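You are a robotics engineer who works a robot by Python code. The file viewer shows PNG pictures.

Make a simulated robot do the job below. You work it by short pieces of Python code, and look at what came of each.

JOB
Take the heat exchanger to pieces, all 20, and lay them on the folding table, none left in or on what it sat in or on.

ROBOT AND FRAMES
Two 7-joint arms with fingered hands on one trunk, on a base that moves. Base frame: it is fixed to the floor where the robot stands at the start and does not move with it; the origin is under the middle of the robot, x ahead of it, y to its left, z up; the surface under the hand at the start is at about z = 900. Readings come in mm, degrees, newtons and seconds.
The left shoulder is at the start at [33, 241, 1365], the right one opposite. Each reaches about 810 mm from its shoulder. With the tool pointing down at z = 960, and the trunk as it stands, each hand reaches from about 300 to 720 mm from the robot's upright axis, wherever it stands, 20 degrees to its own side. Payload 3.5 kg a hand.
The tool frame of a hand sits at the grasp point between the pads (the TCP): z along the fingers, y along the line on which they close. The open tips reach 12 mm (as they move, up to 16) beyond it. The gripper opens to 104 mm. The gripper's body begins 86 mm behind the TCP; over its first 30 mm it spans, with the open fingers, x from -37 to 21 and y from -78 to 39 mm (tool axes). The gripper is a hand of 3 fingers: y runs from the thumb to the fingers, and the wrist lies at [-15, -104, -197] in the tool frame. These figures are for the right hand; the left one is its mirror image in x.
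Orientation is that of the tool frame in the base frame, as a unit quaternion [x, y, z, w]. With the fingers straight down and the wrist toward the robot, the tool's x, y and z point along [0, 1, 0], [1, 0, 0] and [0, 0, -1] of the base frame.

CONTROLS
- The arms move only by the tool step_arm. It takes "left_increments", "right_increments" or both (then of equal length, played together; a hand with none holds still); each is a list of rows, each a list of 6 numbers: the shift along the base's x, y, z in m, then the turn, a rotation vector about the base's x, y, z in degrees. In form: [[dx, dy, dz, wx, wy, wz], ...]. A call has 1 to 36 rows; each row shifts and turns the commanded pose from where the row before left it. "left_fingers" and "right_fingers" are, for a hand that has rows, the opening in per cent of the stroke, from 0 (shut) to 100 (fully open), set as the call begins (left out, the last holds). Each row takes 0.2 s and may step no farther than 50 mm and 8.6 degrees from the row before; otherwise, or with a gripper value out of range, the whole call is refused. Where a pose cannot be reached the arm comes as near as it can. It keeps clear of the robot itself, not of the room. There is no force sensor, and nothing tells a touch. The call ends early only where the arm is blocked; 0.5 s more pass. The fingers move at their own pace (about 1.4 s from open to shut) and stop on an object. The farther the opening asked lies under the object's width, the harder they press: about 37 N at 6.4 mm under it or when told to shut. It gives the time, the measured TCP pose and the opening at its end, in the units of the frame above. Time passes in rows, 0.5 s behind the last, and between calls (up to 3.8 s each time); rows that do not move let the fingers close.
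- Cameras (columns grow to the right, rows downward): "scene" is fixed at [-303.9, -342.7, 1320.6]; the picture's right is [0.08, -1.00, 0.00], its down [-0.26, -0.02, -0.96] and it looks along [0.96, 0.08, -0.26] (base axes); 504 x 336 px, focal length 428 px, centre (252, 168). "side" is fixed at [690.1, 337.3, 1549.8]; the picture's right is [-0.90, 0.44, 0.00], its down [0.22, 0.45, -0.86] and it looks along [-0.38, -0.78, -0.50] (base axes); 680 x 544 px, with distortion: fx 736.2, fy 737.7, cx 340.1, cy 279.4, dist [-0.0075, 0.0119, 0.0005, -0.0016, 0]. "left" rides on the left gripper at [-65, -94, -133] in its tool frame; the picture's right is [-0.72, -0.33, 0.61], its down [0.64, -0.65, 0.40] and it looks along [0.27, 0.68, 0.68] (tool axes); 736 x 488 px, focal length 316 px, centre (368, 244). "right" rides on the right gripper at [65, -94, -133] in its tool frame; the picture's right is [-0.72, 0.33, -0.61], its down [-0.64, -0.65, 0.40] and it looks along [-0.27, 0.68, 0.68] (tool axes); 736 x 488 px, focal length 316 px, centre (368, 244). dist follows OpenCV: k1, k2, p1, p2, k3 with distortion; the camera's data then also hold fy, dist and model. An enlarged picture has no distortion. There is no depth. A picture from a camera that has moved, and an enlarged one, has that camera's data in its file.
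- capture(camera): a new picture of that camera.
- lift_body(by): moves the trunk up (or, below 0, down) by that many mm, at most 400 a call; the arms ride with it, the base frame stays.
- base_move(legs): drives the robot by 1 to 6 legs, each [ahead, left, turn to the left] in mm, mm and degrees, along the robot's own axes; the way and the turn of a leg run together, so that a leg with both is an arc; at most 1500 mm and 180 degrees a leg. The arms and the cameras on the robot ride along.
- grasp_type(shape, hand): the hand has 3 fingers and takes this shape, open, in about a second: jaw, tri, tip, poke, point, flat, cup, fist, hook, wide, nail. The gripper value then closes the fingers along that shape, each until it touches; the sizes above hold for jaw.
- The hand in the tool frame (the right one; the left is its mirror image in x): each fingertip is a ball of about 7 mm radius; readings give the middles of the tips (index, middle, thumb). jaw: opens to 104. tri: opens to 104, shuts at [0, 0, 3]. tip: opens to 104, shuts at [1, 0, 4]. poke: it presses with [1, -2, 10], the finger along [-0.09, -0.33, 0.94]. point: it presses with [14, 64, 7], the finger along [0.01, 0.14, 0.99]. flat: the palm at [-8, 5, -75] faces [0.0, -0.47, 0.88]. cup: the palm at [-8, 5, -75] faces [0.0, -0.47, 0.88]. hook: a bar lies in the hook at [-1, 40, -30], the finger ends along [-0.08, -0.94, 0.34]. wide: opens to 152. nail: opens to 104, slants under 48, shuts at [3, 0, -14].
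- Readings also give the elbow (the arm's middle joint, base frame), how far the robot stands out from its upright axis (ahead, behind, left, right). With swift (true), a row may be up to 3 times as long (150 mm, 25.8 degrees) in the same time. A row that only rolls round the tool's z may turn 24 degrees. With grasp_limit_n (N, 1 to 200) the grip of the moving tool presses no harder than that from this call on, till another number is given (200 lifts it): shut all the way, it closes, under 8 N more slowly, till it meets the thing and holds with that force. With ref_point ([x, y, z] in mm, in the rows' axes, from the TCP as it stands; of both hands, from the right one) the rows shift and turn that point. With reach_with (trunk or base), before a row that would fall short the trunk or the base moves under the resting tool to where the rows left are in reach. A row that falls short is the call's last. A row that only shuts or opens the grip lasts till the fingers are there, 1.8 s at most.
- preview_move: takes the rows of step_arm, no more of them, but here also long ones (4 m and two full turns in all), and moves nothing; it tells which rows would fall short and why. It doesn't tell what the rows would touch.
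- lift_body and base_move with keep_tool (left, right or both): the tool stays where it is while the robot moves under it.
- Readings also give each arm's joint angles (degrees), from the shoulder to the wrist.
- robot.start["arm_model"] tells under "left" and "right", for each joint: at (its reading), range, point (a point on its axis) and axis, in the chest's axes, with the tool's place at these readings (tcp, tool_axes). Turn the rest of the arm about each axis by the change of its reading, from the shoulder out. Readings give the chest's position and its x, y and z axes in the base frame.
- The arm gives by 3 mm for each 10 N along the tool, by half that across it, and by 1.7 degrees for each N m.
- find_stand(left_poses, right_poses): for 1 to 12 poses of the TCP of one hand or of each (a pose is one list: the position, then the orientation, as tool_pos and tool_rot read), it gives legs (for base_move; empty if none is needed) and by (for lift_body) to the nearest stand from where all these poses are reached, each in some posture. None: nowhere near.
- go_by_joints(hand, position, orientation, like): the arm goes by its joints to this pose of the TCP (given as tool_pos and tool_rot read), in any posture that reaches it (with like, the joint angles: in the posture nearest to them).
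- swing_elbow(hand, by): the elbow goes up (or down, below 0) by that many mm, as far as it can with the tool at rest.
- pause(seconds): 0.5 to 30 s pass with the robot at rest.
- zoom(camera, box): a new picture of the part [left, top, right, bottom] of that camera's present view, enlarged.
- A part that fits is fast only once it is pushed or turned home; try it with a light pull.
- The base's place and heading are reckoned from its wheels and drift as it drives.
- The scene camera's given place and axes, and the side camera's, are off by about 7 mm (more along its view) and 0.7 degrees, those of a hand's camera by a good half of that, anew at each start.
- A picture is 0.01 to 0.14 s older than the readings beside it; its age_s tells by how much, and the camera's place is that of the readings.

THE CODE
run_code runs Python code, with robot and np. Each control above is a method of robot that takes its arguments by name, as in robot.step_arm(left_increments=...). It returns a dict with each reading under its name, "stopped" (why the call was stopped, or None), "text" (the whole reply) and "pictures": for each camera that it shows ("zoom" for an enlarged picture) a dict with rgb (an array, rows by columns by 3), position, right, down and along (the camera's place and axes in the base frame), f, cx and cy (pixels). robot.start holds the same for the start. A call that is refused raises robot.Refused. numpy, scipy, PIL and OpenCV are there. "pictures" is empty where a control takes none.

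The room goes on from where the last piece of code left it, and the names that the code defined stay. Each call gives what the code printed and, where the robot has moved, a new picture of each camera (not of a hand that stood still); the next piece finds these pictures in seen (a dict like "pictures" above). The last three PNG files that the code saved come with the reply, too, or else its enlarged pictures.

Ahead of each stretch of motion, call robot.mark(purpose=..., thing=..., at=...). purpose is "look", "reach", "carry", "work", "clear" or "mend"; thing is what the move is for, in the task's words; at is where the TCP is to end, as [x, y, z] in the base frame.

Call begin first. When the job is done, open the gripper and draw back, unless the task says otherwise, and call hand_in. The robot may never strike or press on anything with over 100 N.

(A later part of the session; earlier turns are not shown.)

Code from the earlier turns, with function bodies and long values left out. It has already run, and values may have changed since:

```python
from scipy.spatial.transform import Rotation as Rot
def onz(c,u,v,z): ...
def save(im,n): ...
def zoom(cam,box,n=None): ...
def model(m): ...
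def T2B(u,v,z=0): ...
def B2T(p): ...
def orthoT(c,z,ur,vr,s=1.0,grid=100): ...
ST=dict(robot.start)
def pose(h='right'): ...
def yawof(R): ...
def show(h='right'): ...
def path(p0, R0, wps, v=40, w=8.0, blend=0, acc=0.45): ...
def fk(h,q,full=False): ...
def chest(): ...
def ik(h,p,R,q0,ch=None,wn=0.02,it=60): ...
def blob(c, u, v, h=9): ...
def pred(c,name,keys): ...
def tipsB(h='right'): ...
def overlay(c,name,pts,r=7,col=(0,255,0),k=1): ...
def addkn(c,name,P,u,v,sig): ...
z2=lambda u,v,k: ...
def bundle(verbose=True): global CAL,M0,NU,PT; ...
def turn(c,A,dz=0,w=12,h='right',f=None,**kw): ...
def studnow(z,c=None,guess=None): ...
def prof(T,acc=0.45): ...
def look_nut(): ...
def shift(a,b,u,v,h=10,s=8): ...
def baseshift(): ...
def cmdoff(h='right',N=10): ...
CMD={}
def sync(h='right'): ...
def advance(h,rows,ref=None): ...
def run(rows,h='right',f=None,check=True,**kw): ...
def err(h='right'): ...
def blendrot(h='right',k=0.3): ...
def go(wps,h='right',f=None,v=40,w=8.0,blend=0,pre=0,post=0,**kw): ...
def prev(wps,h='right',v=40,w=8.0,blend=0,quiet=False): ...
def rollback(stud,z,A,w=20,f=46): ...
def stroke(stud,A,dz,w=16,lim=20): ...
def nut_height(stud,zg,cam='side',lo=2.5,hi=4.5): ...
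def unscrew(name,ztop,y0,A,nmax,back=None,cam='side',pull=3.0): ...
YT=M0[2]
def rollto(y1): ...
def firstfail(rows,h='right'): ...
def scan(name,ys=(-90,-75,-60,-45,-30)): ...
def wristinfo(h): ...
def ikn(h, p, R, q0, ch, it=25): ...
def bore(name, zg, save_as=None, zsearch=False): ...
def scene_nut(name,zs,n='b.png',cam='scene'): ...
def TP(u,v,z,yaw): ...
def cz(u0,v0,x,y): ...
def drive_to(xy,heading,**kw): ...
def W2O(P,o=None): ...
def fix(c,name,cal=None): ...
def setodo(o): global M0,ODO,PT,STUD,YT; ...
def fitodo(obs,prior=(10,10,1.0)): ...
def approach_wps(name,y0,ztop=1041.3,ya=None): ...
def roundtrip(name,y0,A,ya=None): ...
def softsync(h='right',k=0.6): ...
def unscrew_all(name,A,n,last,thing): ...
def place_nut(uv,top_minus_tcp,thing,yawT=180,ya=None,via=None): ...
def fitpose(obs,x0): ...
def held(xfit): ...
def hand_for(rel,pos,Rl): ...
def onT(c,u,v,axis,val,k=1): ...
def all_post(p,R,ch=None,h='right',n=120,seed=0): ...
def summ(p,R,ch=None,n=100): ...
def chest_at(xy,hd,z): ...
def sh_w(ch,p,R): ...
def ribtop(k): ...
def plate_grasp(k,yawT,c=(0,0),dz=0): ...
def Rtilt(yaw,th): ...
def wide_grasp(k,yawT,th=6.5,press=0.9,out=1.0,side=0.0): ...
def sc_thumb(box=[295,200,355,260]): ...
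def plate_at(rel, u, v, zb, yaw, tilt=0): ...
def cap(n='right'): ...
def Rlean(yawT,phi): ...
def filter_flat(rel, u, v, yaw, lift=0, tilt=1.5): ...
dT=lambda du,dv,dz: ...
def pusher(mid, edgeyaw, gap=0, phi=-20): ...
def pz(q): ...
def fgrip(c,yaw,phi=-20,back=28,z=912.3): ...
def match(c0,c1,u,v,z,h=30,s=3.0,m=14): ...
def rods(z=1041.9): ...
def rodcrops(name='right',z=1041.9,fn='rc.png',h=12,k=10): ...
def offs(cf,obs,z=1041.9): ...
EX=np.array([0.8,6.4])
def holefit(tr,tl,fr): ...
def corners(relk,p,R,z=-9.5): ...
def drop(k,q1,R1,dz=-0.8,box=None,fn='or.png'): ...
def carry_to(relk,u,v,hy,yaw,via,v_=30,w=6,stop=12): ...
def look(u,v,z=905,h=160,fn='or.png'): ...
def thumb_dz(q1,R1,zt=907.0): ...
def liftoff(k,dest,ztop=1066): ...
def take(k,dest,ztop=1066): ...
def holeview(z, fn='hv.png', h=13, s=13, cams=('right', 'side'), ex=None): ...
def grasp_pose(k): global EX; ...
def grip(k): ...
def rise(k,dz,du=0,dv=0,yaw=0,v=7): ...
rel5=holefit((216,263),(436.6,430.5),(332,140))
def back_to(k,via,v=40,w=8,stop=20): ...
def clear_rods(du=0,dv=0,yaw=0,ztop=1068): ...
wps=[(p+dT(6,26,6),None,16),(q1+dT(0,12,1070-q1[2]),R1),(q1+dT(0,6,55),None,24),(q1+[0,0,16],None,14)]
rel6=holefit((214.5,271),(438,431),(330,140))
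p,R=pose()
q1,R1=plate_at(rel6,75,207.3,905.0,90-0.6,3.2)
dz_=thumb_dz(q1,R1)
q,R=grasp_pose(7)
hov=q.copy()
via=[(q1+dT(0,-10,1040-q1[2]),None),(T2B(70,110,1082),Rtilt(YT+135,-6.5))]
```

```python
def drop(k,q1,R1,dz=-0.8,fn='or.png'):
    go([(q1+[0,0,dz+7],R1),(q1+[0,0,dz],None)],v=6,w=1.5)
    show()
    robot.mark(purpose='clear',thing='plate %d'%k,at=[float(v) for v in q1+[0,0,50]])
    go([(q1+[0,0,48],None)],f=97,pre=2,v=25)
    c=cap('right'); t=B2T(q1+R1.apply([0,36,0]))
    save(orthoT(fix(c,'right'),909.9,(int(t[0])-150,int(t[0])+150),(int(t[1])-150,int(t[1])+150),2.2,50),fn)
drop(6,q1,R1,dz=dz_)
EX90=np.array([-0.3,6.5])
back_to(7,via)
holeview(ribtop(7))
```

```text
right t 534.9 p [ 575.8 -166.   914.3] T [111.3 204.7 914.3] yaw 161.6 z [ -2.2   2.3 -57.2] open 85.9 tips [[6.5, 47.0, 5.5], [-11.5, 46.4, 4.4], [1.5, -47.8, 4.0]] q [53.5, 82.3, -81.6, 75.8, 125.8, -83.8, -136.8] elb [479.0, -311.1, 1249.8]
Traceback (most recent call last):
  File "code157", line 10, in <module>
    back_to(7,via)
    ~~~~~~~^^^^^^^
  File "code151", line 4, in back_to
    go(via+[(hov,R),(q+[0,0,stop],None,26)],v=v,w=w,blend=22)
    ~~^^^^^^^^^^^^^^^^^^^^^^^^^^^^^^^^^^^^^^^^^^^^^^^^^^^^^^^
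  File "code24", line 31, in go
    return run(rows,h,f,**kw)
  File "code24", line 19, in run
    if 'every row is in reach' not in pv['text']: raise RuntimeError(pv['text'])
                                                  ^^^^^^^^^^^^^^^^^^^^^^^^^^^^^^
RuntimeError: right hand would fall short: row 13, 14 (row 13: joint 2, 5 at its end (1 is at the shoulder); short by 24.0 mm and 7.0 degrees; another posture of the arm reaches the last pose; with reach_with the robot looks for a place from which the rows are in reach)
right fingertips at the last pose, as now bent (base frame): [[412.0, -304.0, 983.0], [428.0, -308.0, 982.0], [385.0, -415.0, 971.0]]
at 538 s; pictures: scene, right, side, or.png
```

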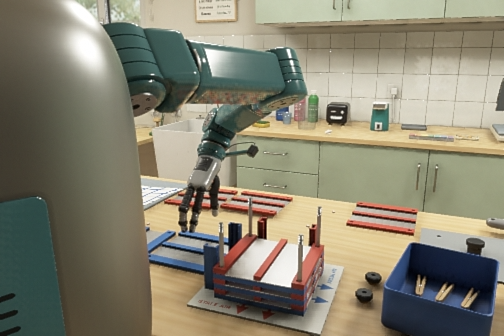

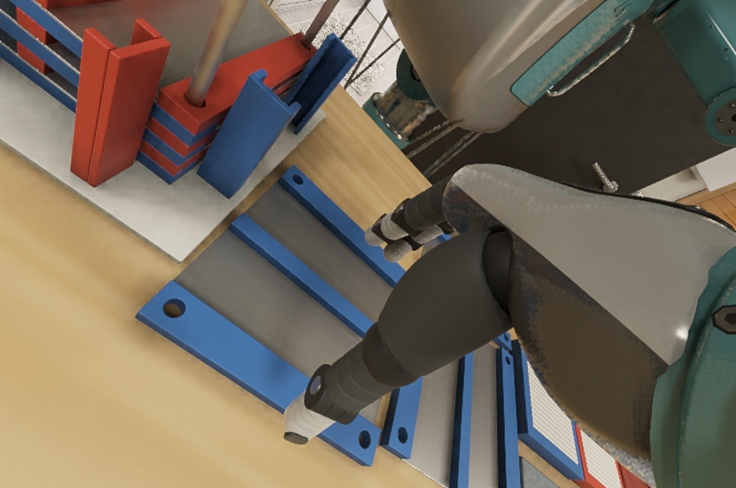

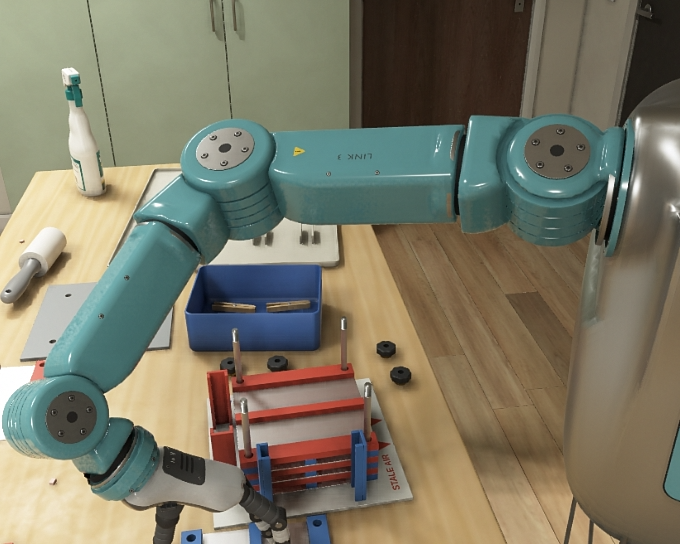

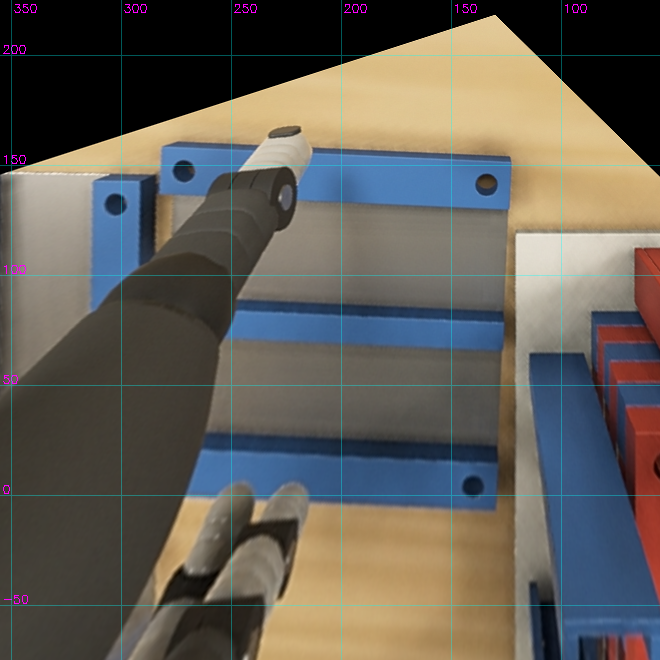

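```python
q,R=grasp_pose(7); hov=q.copy(); hov[2]=1068
p0,R0=CMD['right']
def tryway(via,tail,v=40,w=8,blend=22):
    rows=path(p0,R0,via+tail,v,w,blend)
    if len(rows)>36: return len(rows),'long'
    return len(rows),firstfail(rows)
tail=[(hov,R),(q,None,40),(hov,None,40)]
for (u,v,z) in [(100,200,1070),(110,230,1060),(80,230,1060),(120,160,1075),(60,170,1075),(140,120,1075)]:
    for yw in (110,90,70):
        print((u,v,z),yw,tryway([(T2B(u,v,z),Rtilt(YT+yw,-6.5))],tail))
```

```text
(100, 200, 1070) 110 (22, (None, ''))
(100, 200, 1070) 90 (25, (None, ''))
(100, 200, 1070) 70 (27, (None, ''))
(110, 230, 1060) 110 (23, (None, ''))
(110, 230, 1060) 90 (25, (None, ''))
(110, 230, 1060) 70 (28, (None, ''))
(80, 230, 1060) 110 (23, (None, ''))
(80, 230, 1060) 90 (25, (None, ''))
(80, 230, 1060) 70 (28, (None, ''))
(120, 160, 1075) 110 (21, (None, ''))
(120, 160, 1075) 90 (24, (None, ''))
(120, 160, 1075) 70 (26, (None, ''))
(60, 170, 1075) 110 (21, (None, ''))
(60, 170, 1075) 90 (24, (None, ''))
(60, 170, 1075) 70 (26, (None, ''))
(140, 120, 1075) 110 (21, (None, ''))
(140, 120, 1075) 90 (23, (None, ''))
(140, 120, 1075) 70 (26, (None, ''))
at 538 s; pictures: scene, side
```

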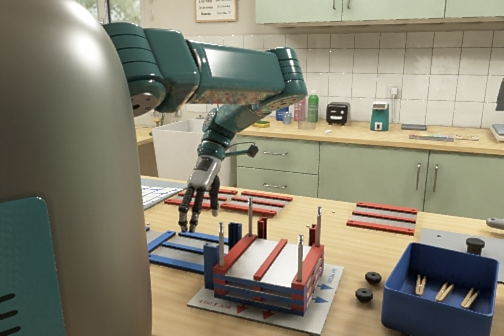

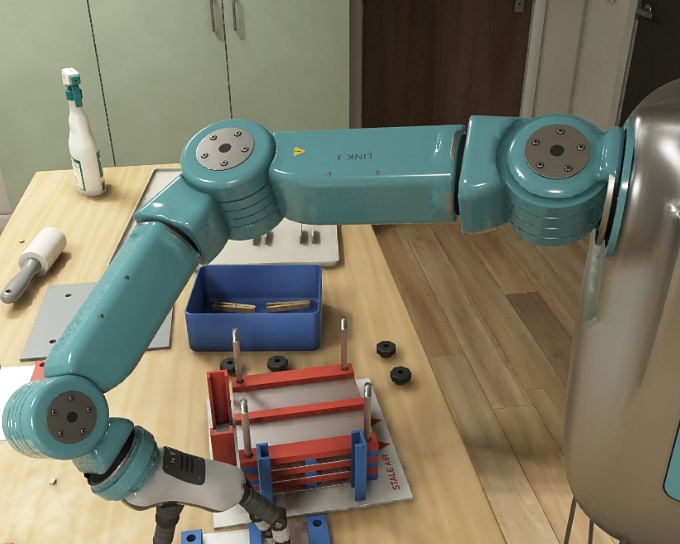

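```python
tail2=[(hov,R),(q,None,40),(hov+dT(0,0,25),None,40),(hov+dT(-25,-25,25),None,40)]
for (u,v,z) in [(100,200,1070),(110,230,1060),(80,230,1060),(120,160,1075),(60,170,1075)]:
    for yw in (110,90):
        print((u,v,z),yw,tryway([(T2B(u,v,z),Rtilt(YT+yw,-6.5))],tail2))
def simq(wps,q0=None):
    qj=np.array(ST['right_joint angles'] if q0 is None else q0,float); rows=path(p0,R0,wps,20,4,22); p=p0.copy(); Rr=R0; out=[]
    for r in rows:
        p=p+np.array(r[:3])*1000; Rr=Rot.from_rotvec(np.radians(r[3:]))*Rr
        qj,e,el=ikn('right',p,Rr,qj,chest(),it=8); out.append(np.r_[qj,e])
    return np.array(out)
for via_ in ([(T2B(100,200,1070),Rtilt(YT+90,-6.5))],[(T2B(100,200,1070),Rtilt(YT+110,-6.5))]):
    print(simq(via_+[(hov,R)])[::3].round(0))
```

```text
(100, 200, 1070) 110 (24, (None, ''))
(100, 200, 1070) 90 (26, (None, ''))
(110, 230, 1060) 110 (24, (None, ''))
(110, 230, 1060) 90 (27, (None, ''))
(80, 230, 1060) 110 (24, (None, ''))
(80, 230, 1060) 90 (27, (None, ''))
(120, 160, 1075) 110 (23, (None, ''))
(120, 160, 1075) 90 (25, (None, ''))
(60, 170, 1075) 110 (23, (None, ''))
(60, 170, 1075) 90 (25, (None, ''))
[[  56.   88.  -78.   82.  126.  -88. -131.    0.]
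 [  56.   92.  -77.   85.  132.  -83. -124.    0.]
 [  56.   97.  -79.   88.  137.  -77. -117.    0.]
 [  60.  103.  -83.   93.  141.  -70. -110.    0.]
 [  67.  108.  -88.   98.  142.  -64. -101.    0.]
 [  75.  114.  -92.  104.  139.  -58.  -89.    0.]
 [  80.  119.  -94.  110.  134.  -52.  -75.    0.]
 [  83.  125.  -95.  117.  128.  -46.  -61.    0.]
 [  87.  134.  -96.  120.  127.  -50.  -61.    0.]
 [  91.  145.  -98.  120.  128.  -59.  -69.    0.]
 [  89.  147.  -99.  118.  133.  -64.  -80.   38.]
 [  77.  147. -104.  114.  145.  -64.  -99.   71.]]
[[  56.   88.  -77.   82.  126.  -88. -131.    0.]
 [  56.   93.  -77.   85.  132.  -84. -124.    0.]
 [  57.   98.  -79.   89.  137.  -78. -116.    0.]
 [  62.  104.  -82.   94.  141.  -72. -108.    0.]
 [  69.  109.  -87.   99.  142.  -67.  -98.    0.]
 [  76.  115.  -90.  105.  139.  -62.  -86.    0.]
 [  83.  124.  -93.  111.  135.  -60.  -78.    0.]
 [  89.  136.  -97.  115.  132.  -64.  -78.    0.]
 [  92.  147.  -98.  116.  131.  -69.  -81.    1.]
 [  85.  147. -100.  115.  138.  -69.  -91.   56.]
 [  69.  147. -108.  111.  154.  -64. -111.   71.]]
at 538 s; pictures: scene, side
```

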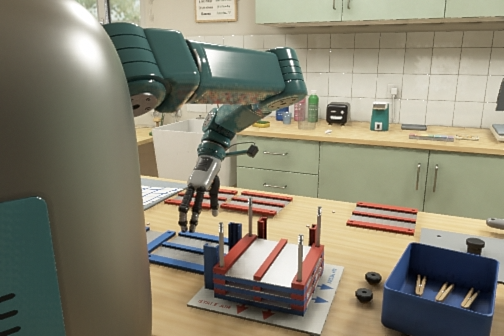

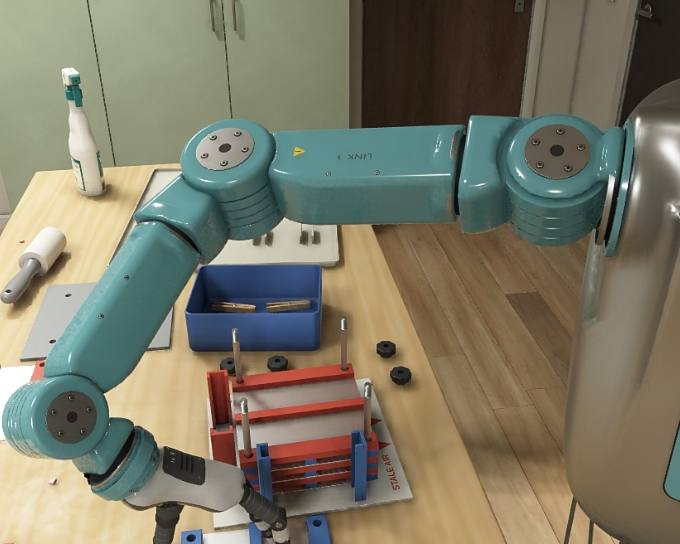

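```python
robot.mark(purpose='reach',thing='plate 7',at=[float(x) for x in q])
go([(T2B(100,205,1072),Rtilt(YT+95,-6.5)),(hov,R)],v=36,w=7,blend=25)
show(); print('cmd',B2T(CMD['right'][0]))
print(prev([(q,None),(hov,None)],v=20))
```

```text
right t 544.0 p [ 400.2 -360.4 1069.1] T [  -2.6  -31.2 1069.1] yaw 73.5 z [  2.1   6.5 -56.9] open 99.6 tips [[5.8, 56.9, 3.5], [-11.2, 56.9, 3.9], [0.9, -58.1, 1.8]] q [-55.3, 16.2, 96.9, 110.1, 111.9, -106.7, -73.3] elb [137.8, -389.6, 1151.0]
cmd [  -1.3  -31.1 1068. ]
13 every row is in reach
True
at 544 s; pictures: scene, right, side
```

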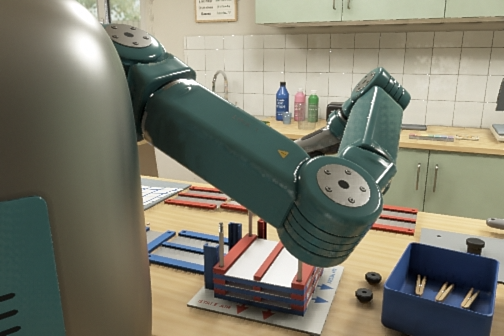

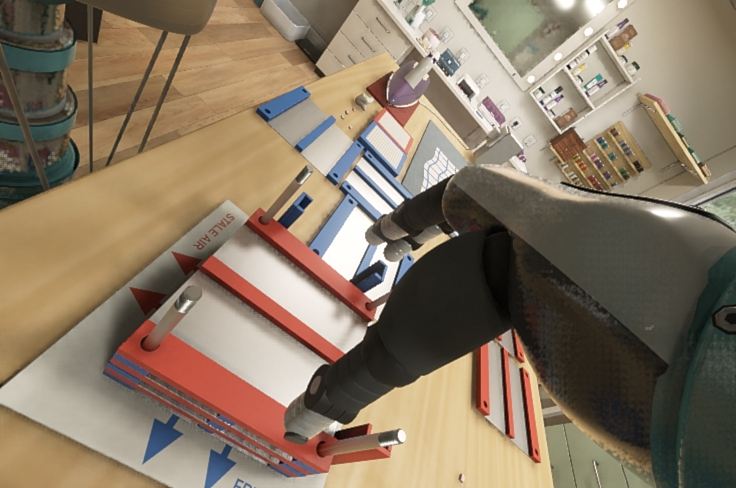

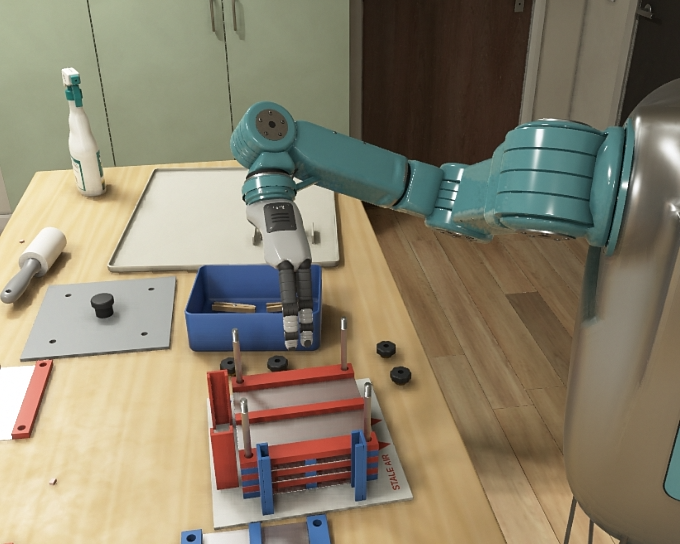

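```python
p0,R0=CMD['right']
print(B2T(ST['right_elbow']))
q1,R1=plate_at(rel5,414,9,905.0,-92.5,3.2)
def simq(wps,q0=None,start=None):
    qj=np.array(ST['right_joint angles'] if q0 is None else q0,float); ps,Rs=CMD['right'] if start is None else start
    rows=path(ps,Rs,wps,20,4,22); p=ps.copy(); Rr=Rs; out=[]
    for r in rows:
        p=p+np.array(r[:3])*1000; Rr=Rot.from_rotvec(np.radians(r[3:]))*Rr
        qj,e,el=ikn('right',p,Rr,qj,chest(),it=8); out.append(np.r_[qj,e,B2T(el),B2T(p)])
    return np.array(out)
np.set_printoptions(linewidth=200,suppress=True)
wps=[(q,None),(hov,None),(hov+dT(24,4,7),None),(T2B(205,-10,1066),[0,0,-55]),(q1+[0,0,48],R1),(q1,None)]
print(simq(wps)[::3].round(0))
rows=path(p0,R0,wps,36,7,22); r=robot.preview_move(right_increments=[[float(x) for x in w] for w in rows]); print(r['text'])
```

```text
[-246.2 -133.  1151. ]
[[ -55.   16.   95.  110.  110. -106.  -74.    0. -249. -132. 1151.   -1.  -31. 1059.]
 [ -52.   13.   87.  107.  104. -102.  -82.    0. -258. -120. 1132.   -1.  -31. 1002.]
 [ -51.   12.   84.  105.  101. -100.  -85.    0. -261. -115. 1125.   -1.  -31.  976.]
 [ -54.   15.   91.  109.  108. -104.  -78.    0. -254. -128. 1145.   -1.  -31. 1035.]
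 [ -55.   21.   96.  107.  111. -105.  -72.    0. -223. -137. 1158.   24.  -27. 1073.]
 [ -52.   24.   96.  105.  105. -100.  -63.    0. -205. -130. 1147.   63.  -23. 1073.]
 [ -47.   26.   95.  104.   97.  -95.  -53.    0. -188. -122. 1136.  102.  -20. 1071.]
 [ -43.   29.   94.  104.   88.  -90.  -43.    0. -169. -112. 1126.  142.  -16. 1069.]
 [ -39.   32.   91.  103.   78.  -86.  -32.    0. -149. -101. 1119.  181.  -12. 1067.]
 [ -34.   35.   86.  100.   66.  -81.  -22.    0. -125.  -86. 1113.  225.   -7. 1054.]
 [ -28.   39.   77.   93.   53.  -75.  -12.    0.  -94.  -65. 1108.  275.   -1. 1023.]
 [ -20.   44.   67.   82.   41.  -68.   -1.    0.  -59.  -39. 1110.  326.    6.  993.]
 [  -9.   50.   55.   66.   30.  -61.   10.    0.  -23.   -7. 1120.  371.   11.  959.]
 [  -5.   49.   51.   58.   29.  -53.    8.    0.  -20.    5. 1113.  375.   12.  915.]]
every row is in reach
right fingertips at the last pose, as now bent (base frame): [[831.0, -438.0, 916.0], [825.0, -454.0, 915.0], [720.0, -407.0, 910.0]]
at 544 s; pictures: scene, side
```

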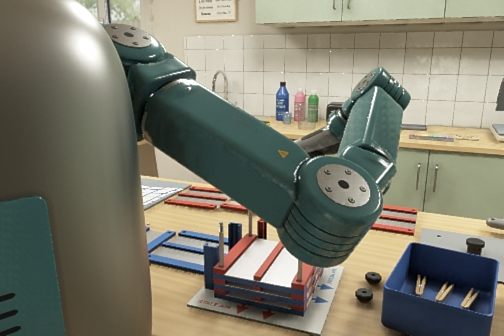

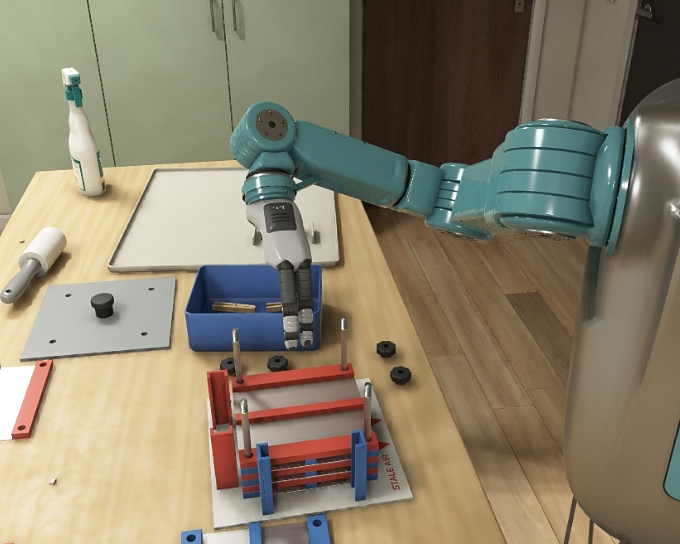

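```python
def jsim(qa,qb,n=10):
    c,C=chest(); out=[]
    for t in np.linspace(0,1,n+1):
        qq=np.array(qa)*(1-t)+np.array(qb)*t; P,A,pts,axs=fk('right',qq,True)
        out.append(np.r_[B2T(C@P+c),B2T(C@pts[3]+c),B2T(C@pts[5]+c),(C@A)[:,2]*100])
    return np.array(out).round(0)
qn=np.array(ST['right_joint angles'])
for like in ([14,135,-118,110,38,70,9],[42,143,-118,110,14,60,29],[60,146,-110,112,-5,60,45]):
    qt,e,el=ikn('right',hov+[0,0,30],R,like,chest()); print(qt.round(0),round(e,1)); print(jsim(qn,qt))
```

```text
[   1.  136. -117.  111.   43.   79.    5.] 0.0
[[  -3.  -33. 1070. -249. -133. 1153.   11. -160. 1254.    4.   11.  -99.]
 [  65.   80. 1017. -178. -122. 1139.   88.  -55. 1194.    1.   17.  -99.]
 [  91.  192.  974. -114. -100. 1138.  117.   58. 1151.    1.   16.  -99.]
 [  84.  279.  935.  -58.  -74. 1151.  108.  149. 1115.    5.   14.  -99.]
 [  63.  327.  899.  -13.  -47. 1177.   80.  199. 1082.   11.   11.  -99.]
 [  43.  329.  869.   21.  -23. 1215.   57.  202. 1053.   16.   10.  -98.]
 [  36.  289.  854.   42.   -4. 1262.   50.  163. 1039.   20.   10.  -98.]
 [  42.  215.  865.   49.    9. 1318.   61.   94. 1052.   19.   10.  -98.]
 [  48.  124.  912.   41.   16. 1379.   72.    7. 1101.   14.    8.  -99.]
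 [  38.   35.  994.   14.   19. 1440.   64.  -81. 1183.    8.    7.  -99.]
 [  -1.  -31. 1098.  -30.   19. 1495.   14. -157. 1282.    3.   11.  -99.]]
[  18.  143. -117.  111.   30.   70.   17.] 0.0
[[  -3.  -33. 1070. -249. -133. 1153.   11. -160. 1254.    4.   11.  -99.]
 [  69.   84. 1019. -173. -118. 1134.   92.  -50. 1197.    1.   16.  -99.]
 [ 102.  201.  983. -103.  -91. 1133.  124.   69. 1163.    3.   15.  -99.]
 [ 104.  295.  957.  -45.  -61. 1150.  118.  167. 1139.    9.   11.  -99.]
 [  94.  351.  933.    1.  -32. 1182.   96.  223. 1117.   19.    9.  -98.]
 [  87.  362.  913.   33.   -9. 1228.   80.  232. 1095.   28.    9.  -96.]
 [  90.  328.  903.   48.    5. 1284.   82.  198. 1085.   33.   10.  -94.]
 [ 100.  255.  914.   45.    9. 1346.   97.  130. 1099.   32.    9.  -94.]
 [ 101.  156.  954.   23.    4. 1409.  107.   38. 1144.   26.    6.  -97.]
 [  72.   51. 1020.  -19.   -9. 1465.   85.  -63. 1212.   15.    4.  -99.]
 [  -1.  -31. 1098.  -81.  -24. 1509.   14. -157. 1282.    3.   11.  -99.]]
[  28.  147. -116.  111.   21.   65.   27.] 0.0
[[  -3.  -33. 1070. -249. -133. 1153.   11. -160. 1254.    4.   11.  -99.]
 [  73.   86. 1020. -169. -116. 1132.   94.  -47. 1199.    2.   15.  -99.]
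 [ 111.  206.  991.  -97.  -86. 1131.  128.   75. 1171.    5.   13.  -99.]
 [ 121.  304.  973.  -36.  -53. 1150.  124.  176. 1156.   14.   10.  -99.]
 [ 119.  366.  960.   10.  -24. 1188.  105.  235. 1142.   26.    8.  -96.]
 [ 118.  383.  950.   39.   -2. 1239.   93.  248. 1127.   37.    9.  -92.]
 [ 125.  354.  946.   50.    8. 1300.   99.  217. 1121.   43.   10.  -90.]
 [ 136.  281.  957.   40.    5. 1364.  117.  149. 1136.   42.    9.  -90.]
 [ 133.  175.  989.    9.   -8. 1424.  124.   54. 1177.   34.    5.  -94.]
 [  91.   60. 1041.  -44.  -29. 1475.   95.  -55. 1233.   20.    3.  -98.]
 [  -1.  -31. 1098. -115.  -52. 1507.   14. -157. 1282.    3.   11.  -99.]]
at 544 s; pictures: none, as the robot has not moved
```

```python
q,R=grasp_pose(7)
go([(q+[0,0,20],R)],v=24); show(); print('cmd',B2T(CMD['right'][0]),'elbow',B2T(ST['right_elbow']))
holeview(ribtop(7))
```

```text
right t 545.6 p [ 401.9 -360.1  981. ] T [ -1.1 -30.4 981. ] yaw 73.5 z [  2.    6.4 -56.9] open 99.6 tips [[5.8, 56.9, 3.5], [-11.2, 56.9, 3.9], [0.9, -58.1, 1.8]] q [-49.0, 11.9, 86.2, 105.0, 100.4, -102.7, -84.7] elb [131.2, -360.7, 1118.5]
cmd [ -1.3 -31.1 978.8] elbow [-260.7 -107.1 1118.5]
at 546 s; pictures: scene, right, side, hv.png
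```

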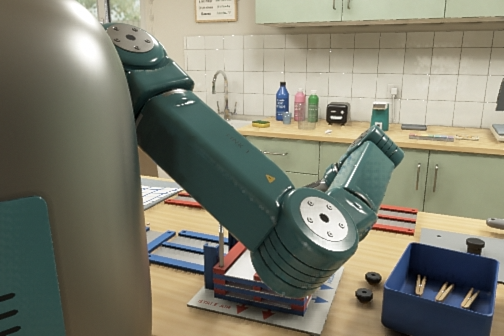

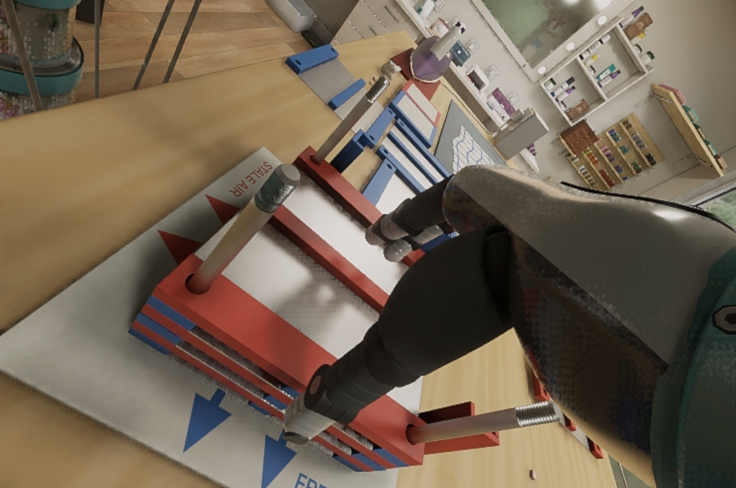

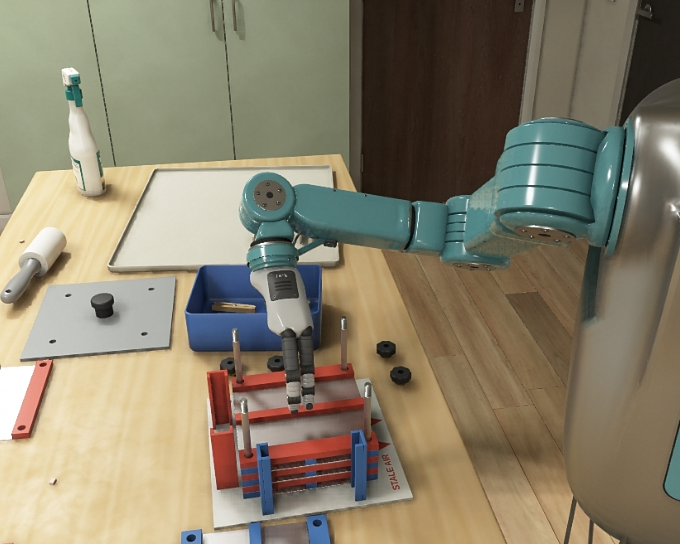

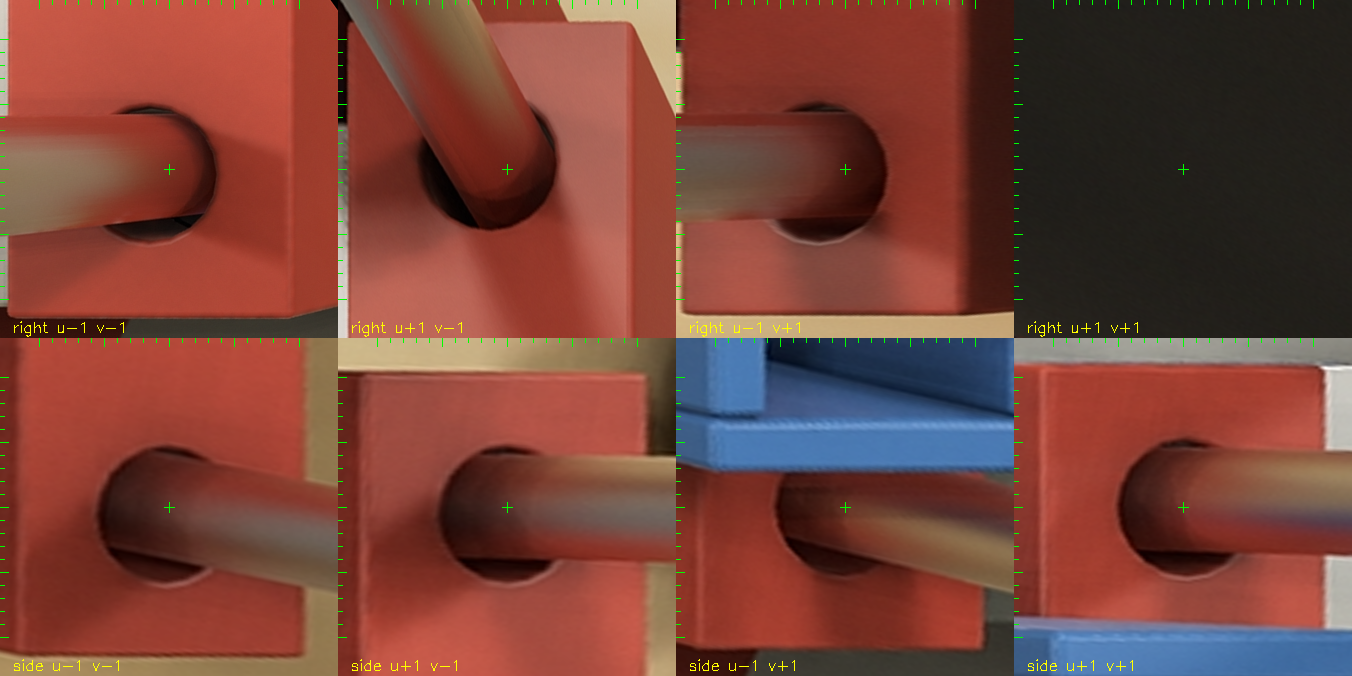

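```python
grip(7)
q1,R1=plate_at(rel5,414,9,905.0,-92.5,3.2)
robot.mark(purpose='carry',thing='plate 7',at=[float(v) for v in q1])
rise(7,14,v=5)
```

```text
right t 548.0 p [ 400.9 -360.6  960.3] T [ -1.9 -31.2 960.3] yaw 73.5 z [  2.2   6.5 -56.9] open 88.1 tips [[6.6, 45.5, 5.8], [-10.3, 47.1, 4.4], [-0.2, -45.2, 5.5]] q [-47.7, 11.2, 84.1, 103.0, 98.3, -101.5, -87.6] elb [130.6, -357.9, 1110.3]
[array([ -8.3,  14.7, 960. ]), array([  8.6,  16. , 961.6]), array([ -1.8, -75.4, 949.4])] bottom 952.3500000000001 cmd [ -1.3 -31.1 958.8]
right t 549.5 p [ 400.1 -360.7  973.9] T [ -2.6 -31.5 973.9] yaw 73.5 z [  1.9   6.  -57. ] open 88.1 tips [[4.8, 46.3, 5.8], [-10.9, 48.6, 4.1], [-0.2, -43.5, 5.5]] q [-48.7, 11.7, 85.4, 104.7, 99.4, -102.1, -85.6] elb [131.4, -359.1, 1116.6]
cmd [ -1.3 -31.1 972.8]
at 549 s; pictures: scene, right, side, hv.png
```

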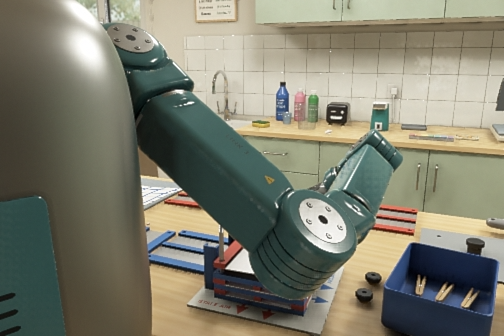

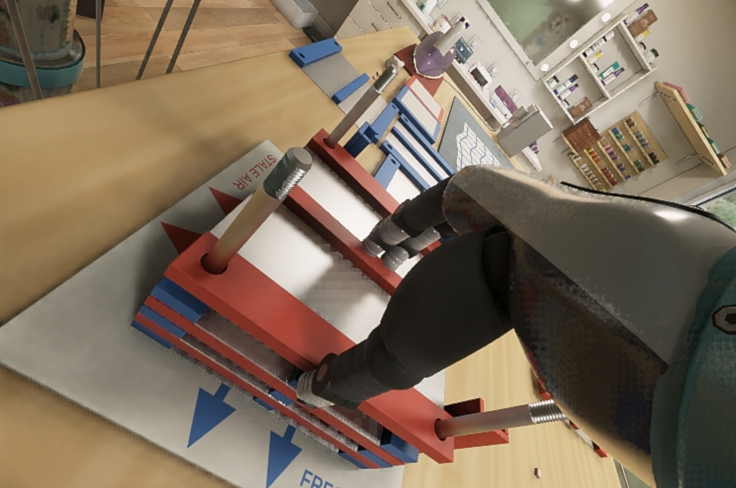

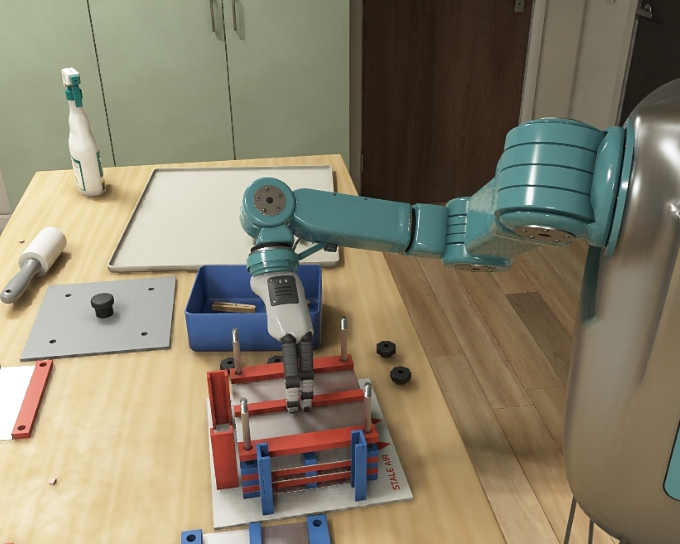

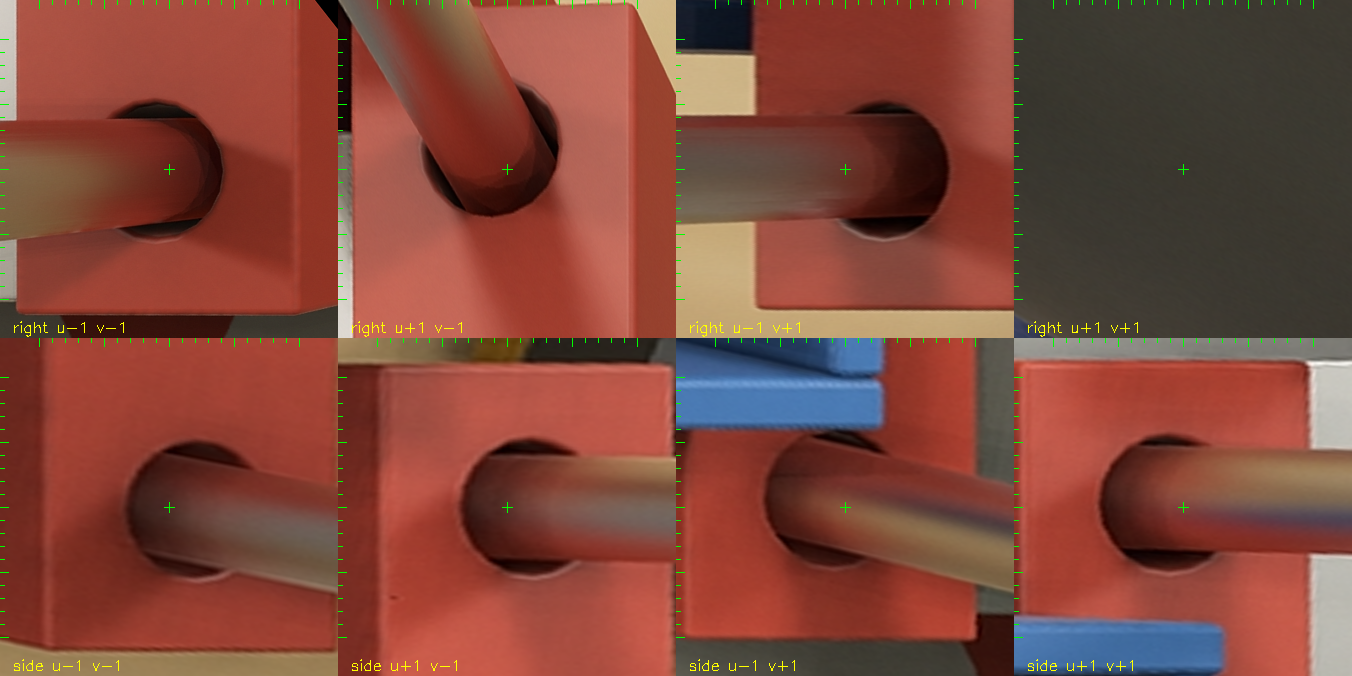

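```python
rise(7,48,dv=0.4,v=8)
```

```text
right t 551.4 p [ 401.1 -360.8 1021.8] T [  -1.6  -31.3 1021.8] yaw 73.5 z [  1.9   6.  -57. ] open 88.1 tips [[4.8, 46.3, 5.8], [-10.9, 48.6, 4.1], [-0.2, -43.5, 5.5]] q [-52.0, 13.5, 90.8, 108.6, 105.3, -104.4, -79.1] elb [134.4, -373.0, 1131.6]
cmd [  -1.3  -30.7 1020.8]
at 551 s; pictures: scene, right, side, hv.png
```

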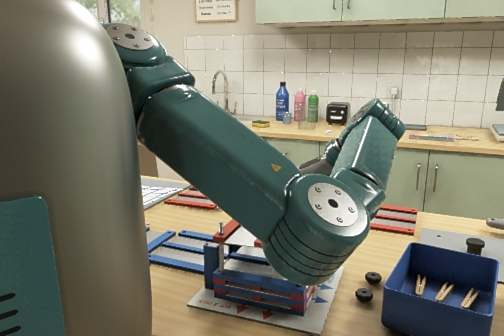

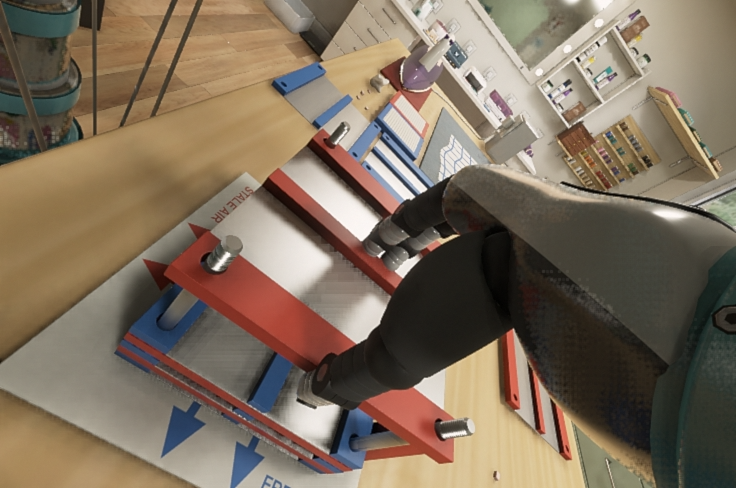

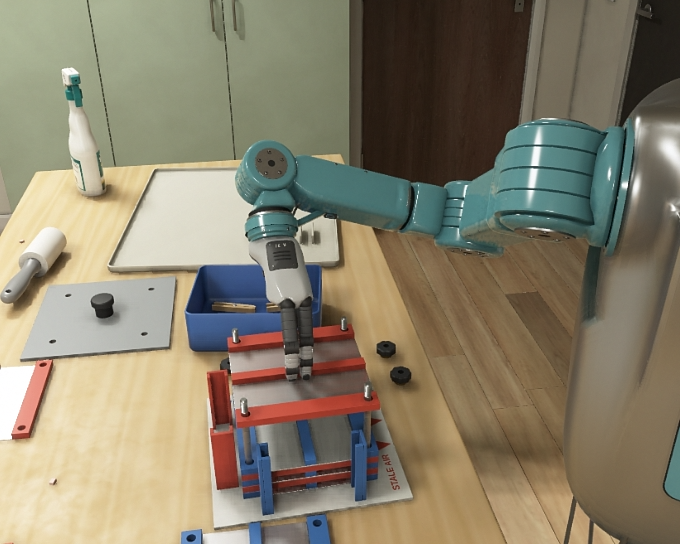

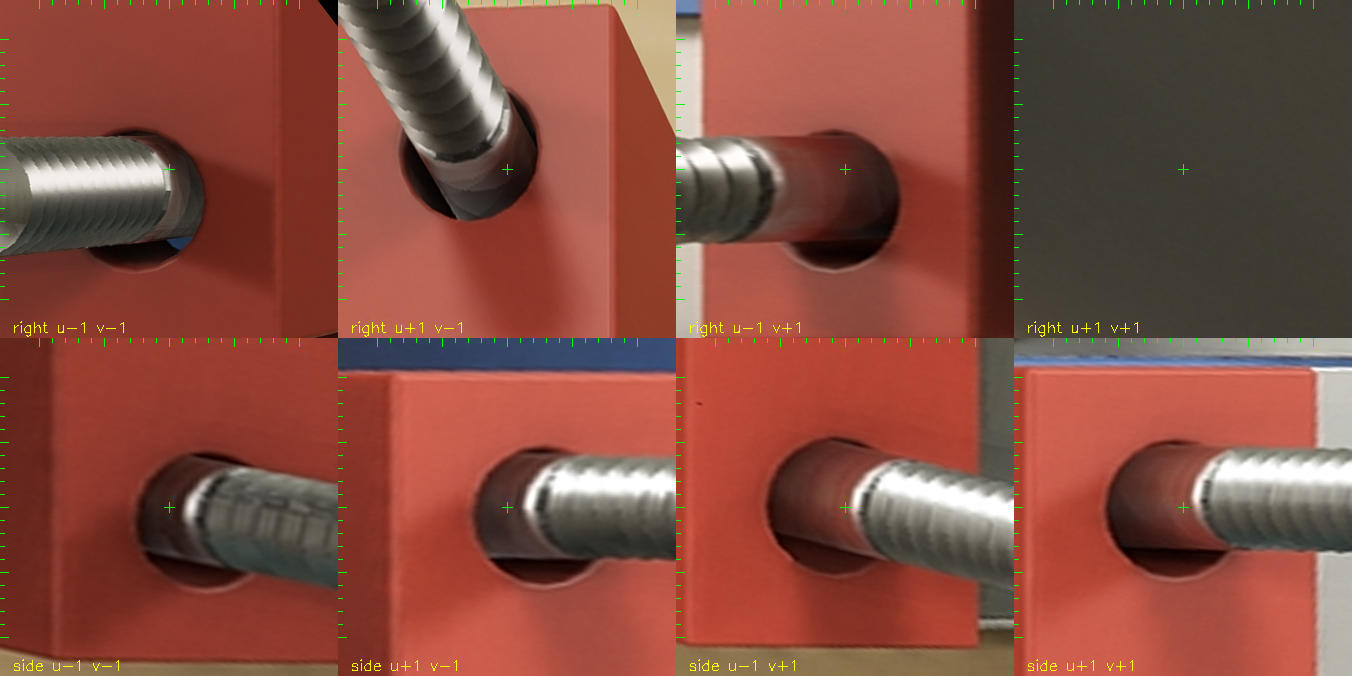

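```python
clear_rods(du=1.0,dv=0.1)
print('elbow',B2T(ST['right_elbow']))
p=CMD['right'][0].copy()
qC,RC=plate_at(rel5,231,367,905.0,-2.2,3.2)
print(simq([(p+dT(14,22,8),None),(T2B(150,200,1080),None),(qC+[0,0,48],RC),(qC,None)])[::2].round(0))
```

```text
right t 553.3 p [ 401.3 -361.3 1067.6] T [  -1.3  -31.8 1067.6] yaw 73.5 z [  2.   6. -57.] open 87.9 tips [[5.9, 45.0, 6.4], [-12.9, 48.4, 3.6], [-0.2, -43.5, 5.5]] q [-55.4, 16.3, 96.7, 110.6, 111.5, -106.2, -73.1] elb [135.9, -389.2, 1153.3]
elbow [-248.2 -133.1 1153.3]
[[ -55.   18.   96.  111.  111. -105.  -72.    0. -241. -134. 1154.    4.  -24. 1071.]
 [ -53.   22.   94.  113.  110. -103.  -66.    0. -218. -132. 1149.   24.    7. 1076.]
 [ -50.   26.   91.  114.  108. -100.  -61.    0. -191. -126. 1143.   45.   39. 1077.]
 [ -47.   31.   87.  115.  105.  -98.  -56.    0. -163. -119. 1140.   66.   71. 1078.]
 [ -44.   36.   82.  114.  102.  -95.  -52.    0. -134. -109. 1139.   87.  103. 1078.]
 [ -41.   41.   77.  112.  100.  -92.  -49.    0. -105.  -98. 1141.  108.  136. 1079.]
 [ -37.   46.   71.  109.   98.  -89.  -46.    0.  -76.  -84. 1146.  129.  168. 1079.]
 [ -33.   51.   64.  106.   96.  -85.  -45.    0.  -51.  -70. 1153.  149.  199. 1076.]
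 [ -29.   55.   56.  102.   94.  -80.  -45.    0.  -35.  -57. 1156.  166.  226. 1056.]
 [ -25.   58.   46.   98.   92.  -74.  -45.    0.  -20.  -42. 1159.  182.  252. 1032.]
 [ -19.   61.   35.   92.   91.  -68.  -46.    0.   -3.  -25. 1164.  198.  278. 1009.]
 [  -9.   64.   21.   86.   91.  -63.  -47.    0.   13.   -2. 1167.  213.  304.  985.]
 [   3.   63.    8.   79.   90.  -60.  -49.    0.   22.   23. 1159.  226.  325.  958.]
 [   6.   59.    4.   74.   88.  -58.  -53.    0.   17.   36. 1142.  228.  328.  923.]]
at 553 s; pictures: scene, right, side
```

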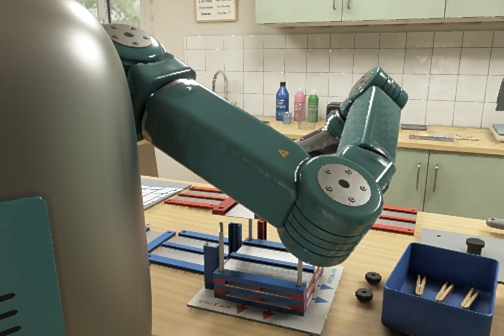

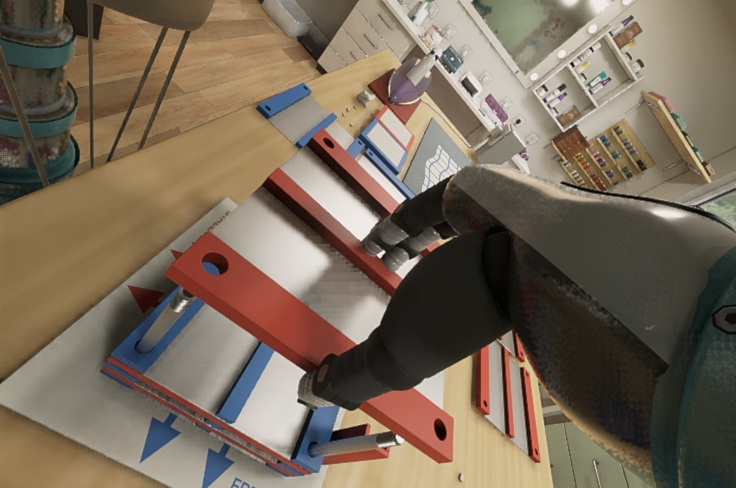

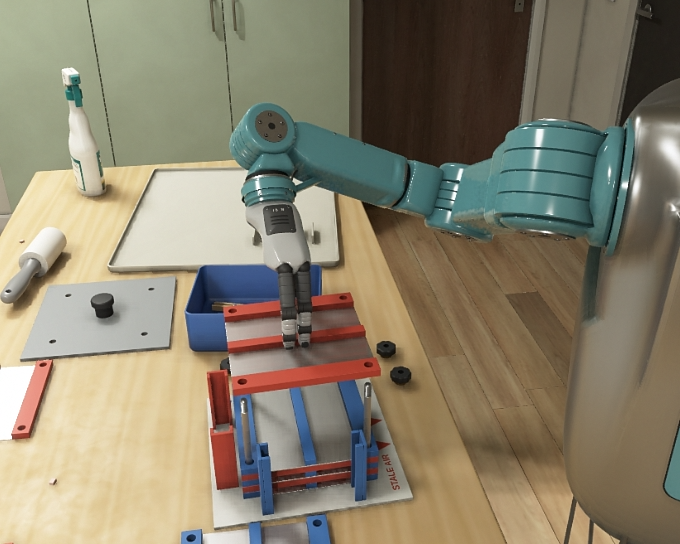

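```python
rel7=holefit((215,264),(440,429.3),(329,143))
q1,R1=plate_at(rel7,231,367,905.0,-2.2,3.2)
print(rel7[0],rel7[1].as_euler('xyz',degrees=True),B2T(q1),np.round(corners(rel7,q1,R1),1))
robot.mark(purpose='carry',thing='plate 7',at=[float(v) for v in q1])
p=CMD['right'][0].copy()
go([(p+dT(12,22,16),None,16),(T2B(130,175,1100),None),(q1+dT(-10,-18,130),R1)],v=28,w=6,blend=25)
show(); print('elbow',B2T(ST['right_elbow']))
print(simq([(q1+[0,0,48],R1),(q1,None)])[::2].round(0))
```

```text
[-1.5 39.   2.1] [172.6  -0.5 179.7] [227.7 328.  913.7] [[148.  289.7 909.5]
 [307.9 283.6 909.5]
 [314.  443.2 900.5]
 [154.1 449.4 900.6]]
right t 557.4 p [ 707.8  -95.  1042.8] T [ 218.   309.9 1042.8] yaw 71.2 z [  1.8   3.8 -57.1] open 87.4 tips [[5.9, 45.0, 6.4], [-12.4, 46.9, 4.8], [0.8, -43.7, 4.6]] q [-28.1, 79.2, 31.2, 87.8, 107.5, -55.5, -43.6] elb [441.5, -352.8, 1243.5]
elbow [  34.9  -12.3 1243.5]
[[ -26.   80.   26.   87.  109.  -53.  -45.    0.   37.  -11. 1249.  219.  312. 1035.]
 [ -10.   86.   -2.   82.  121.  -43.  -53.    0.   47.    5. 1267.  223.  320.  999.]
 [   5.   76.  -12.   77.  111.  -47.  -53.    0.   43.   16. 1217.  227.  327.  960.]
 [   8.   70.  -13.   72.  107.  -47.  -56.    0.   36.   27. 1186.  228.  328.  923.]]
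at 557 s; pictures: scene, right, side
```

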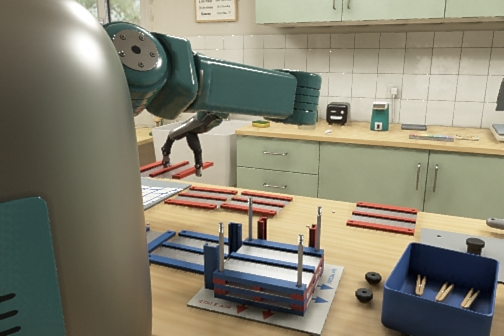

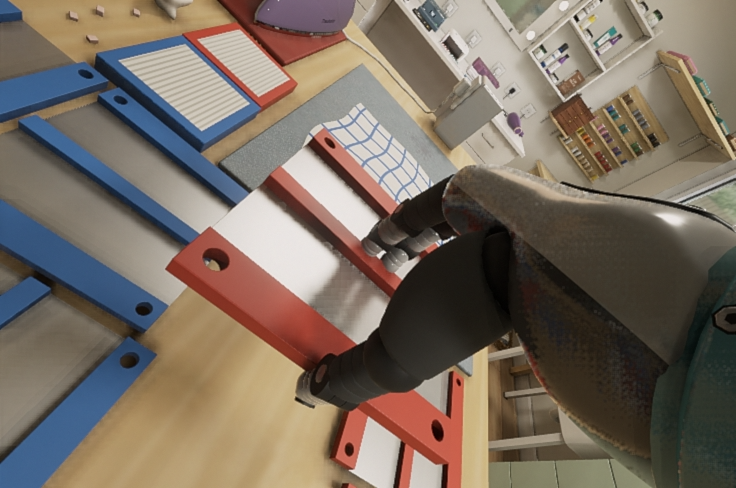

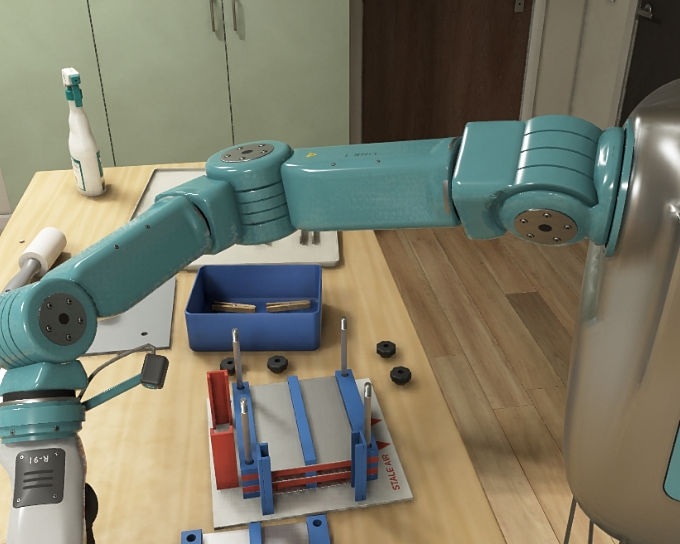

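```python
cf=fix(cap('right'),'right')
for n,(u,v),z in [('B1 far-right',(145,309.5),909.9),('B2 far-left',(129,360),909.9),('D1 near-right',(349,449),913),('B1 near-left',(121,100),909.9)]: print(n,B2T(onz(cf,u,v,z)).round(1))
rel7=holefit((216,259.7),(437.3,430),(330,142))
q1,R1=plate_at(rel7,230.3,368,905.0,-1.8,3.2)
print(rel7[0],rel7[1].as_euler('xyz',degrees=True),B2T(q1),np.round(corners(rel7,q1,R1),1))
go([(q1+[0,0,50],R1),(q1+[0,0,17],None,14)],v=26,w=4,blend=15)
show(); print('elbow',B2T(ST['right_elbow']))
look(230,368,z=909.9)
```

```text
B1 far-right [132.6 303.2 909.9]
B2 far-left [146.6 272.1 909.9]
D1 near-right [328.7 288.8 913. ]
B1 near-left [ -3.  443.6 909.9]
[-0.5 38.4  1.9] [ 172.1   -1.8 -179.7] [228.7 329.6 913.2] [[147.8 290.1 909.5]
 [307.7 285.1 909.5]
 [312.8 444.8 900.6]
 [152.8 449.8 900.5]]
right t 559.7 p [723.7 -79.1 930.4] T [228.8 329.7 930.4] yaw 71.8 z [  3.5   3.7 -57.1] open 87.5 tips [[5.9, 45.0, 6.4], [-12.4, 46.9, 4.8], [0.1, -43.8, 4.8]] q [3.2, 63.9, 1.3, 75.5, 95.6, -53.6, -53.7] elb [444.4, -313.2, 1160.9]
elbow [  26.5   26.5 1160.9]
at 560 s; pictures: scene, right, side, or.png
```

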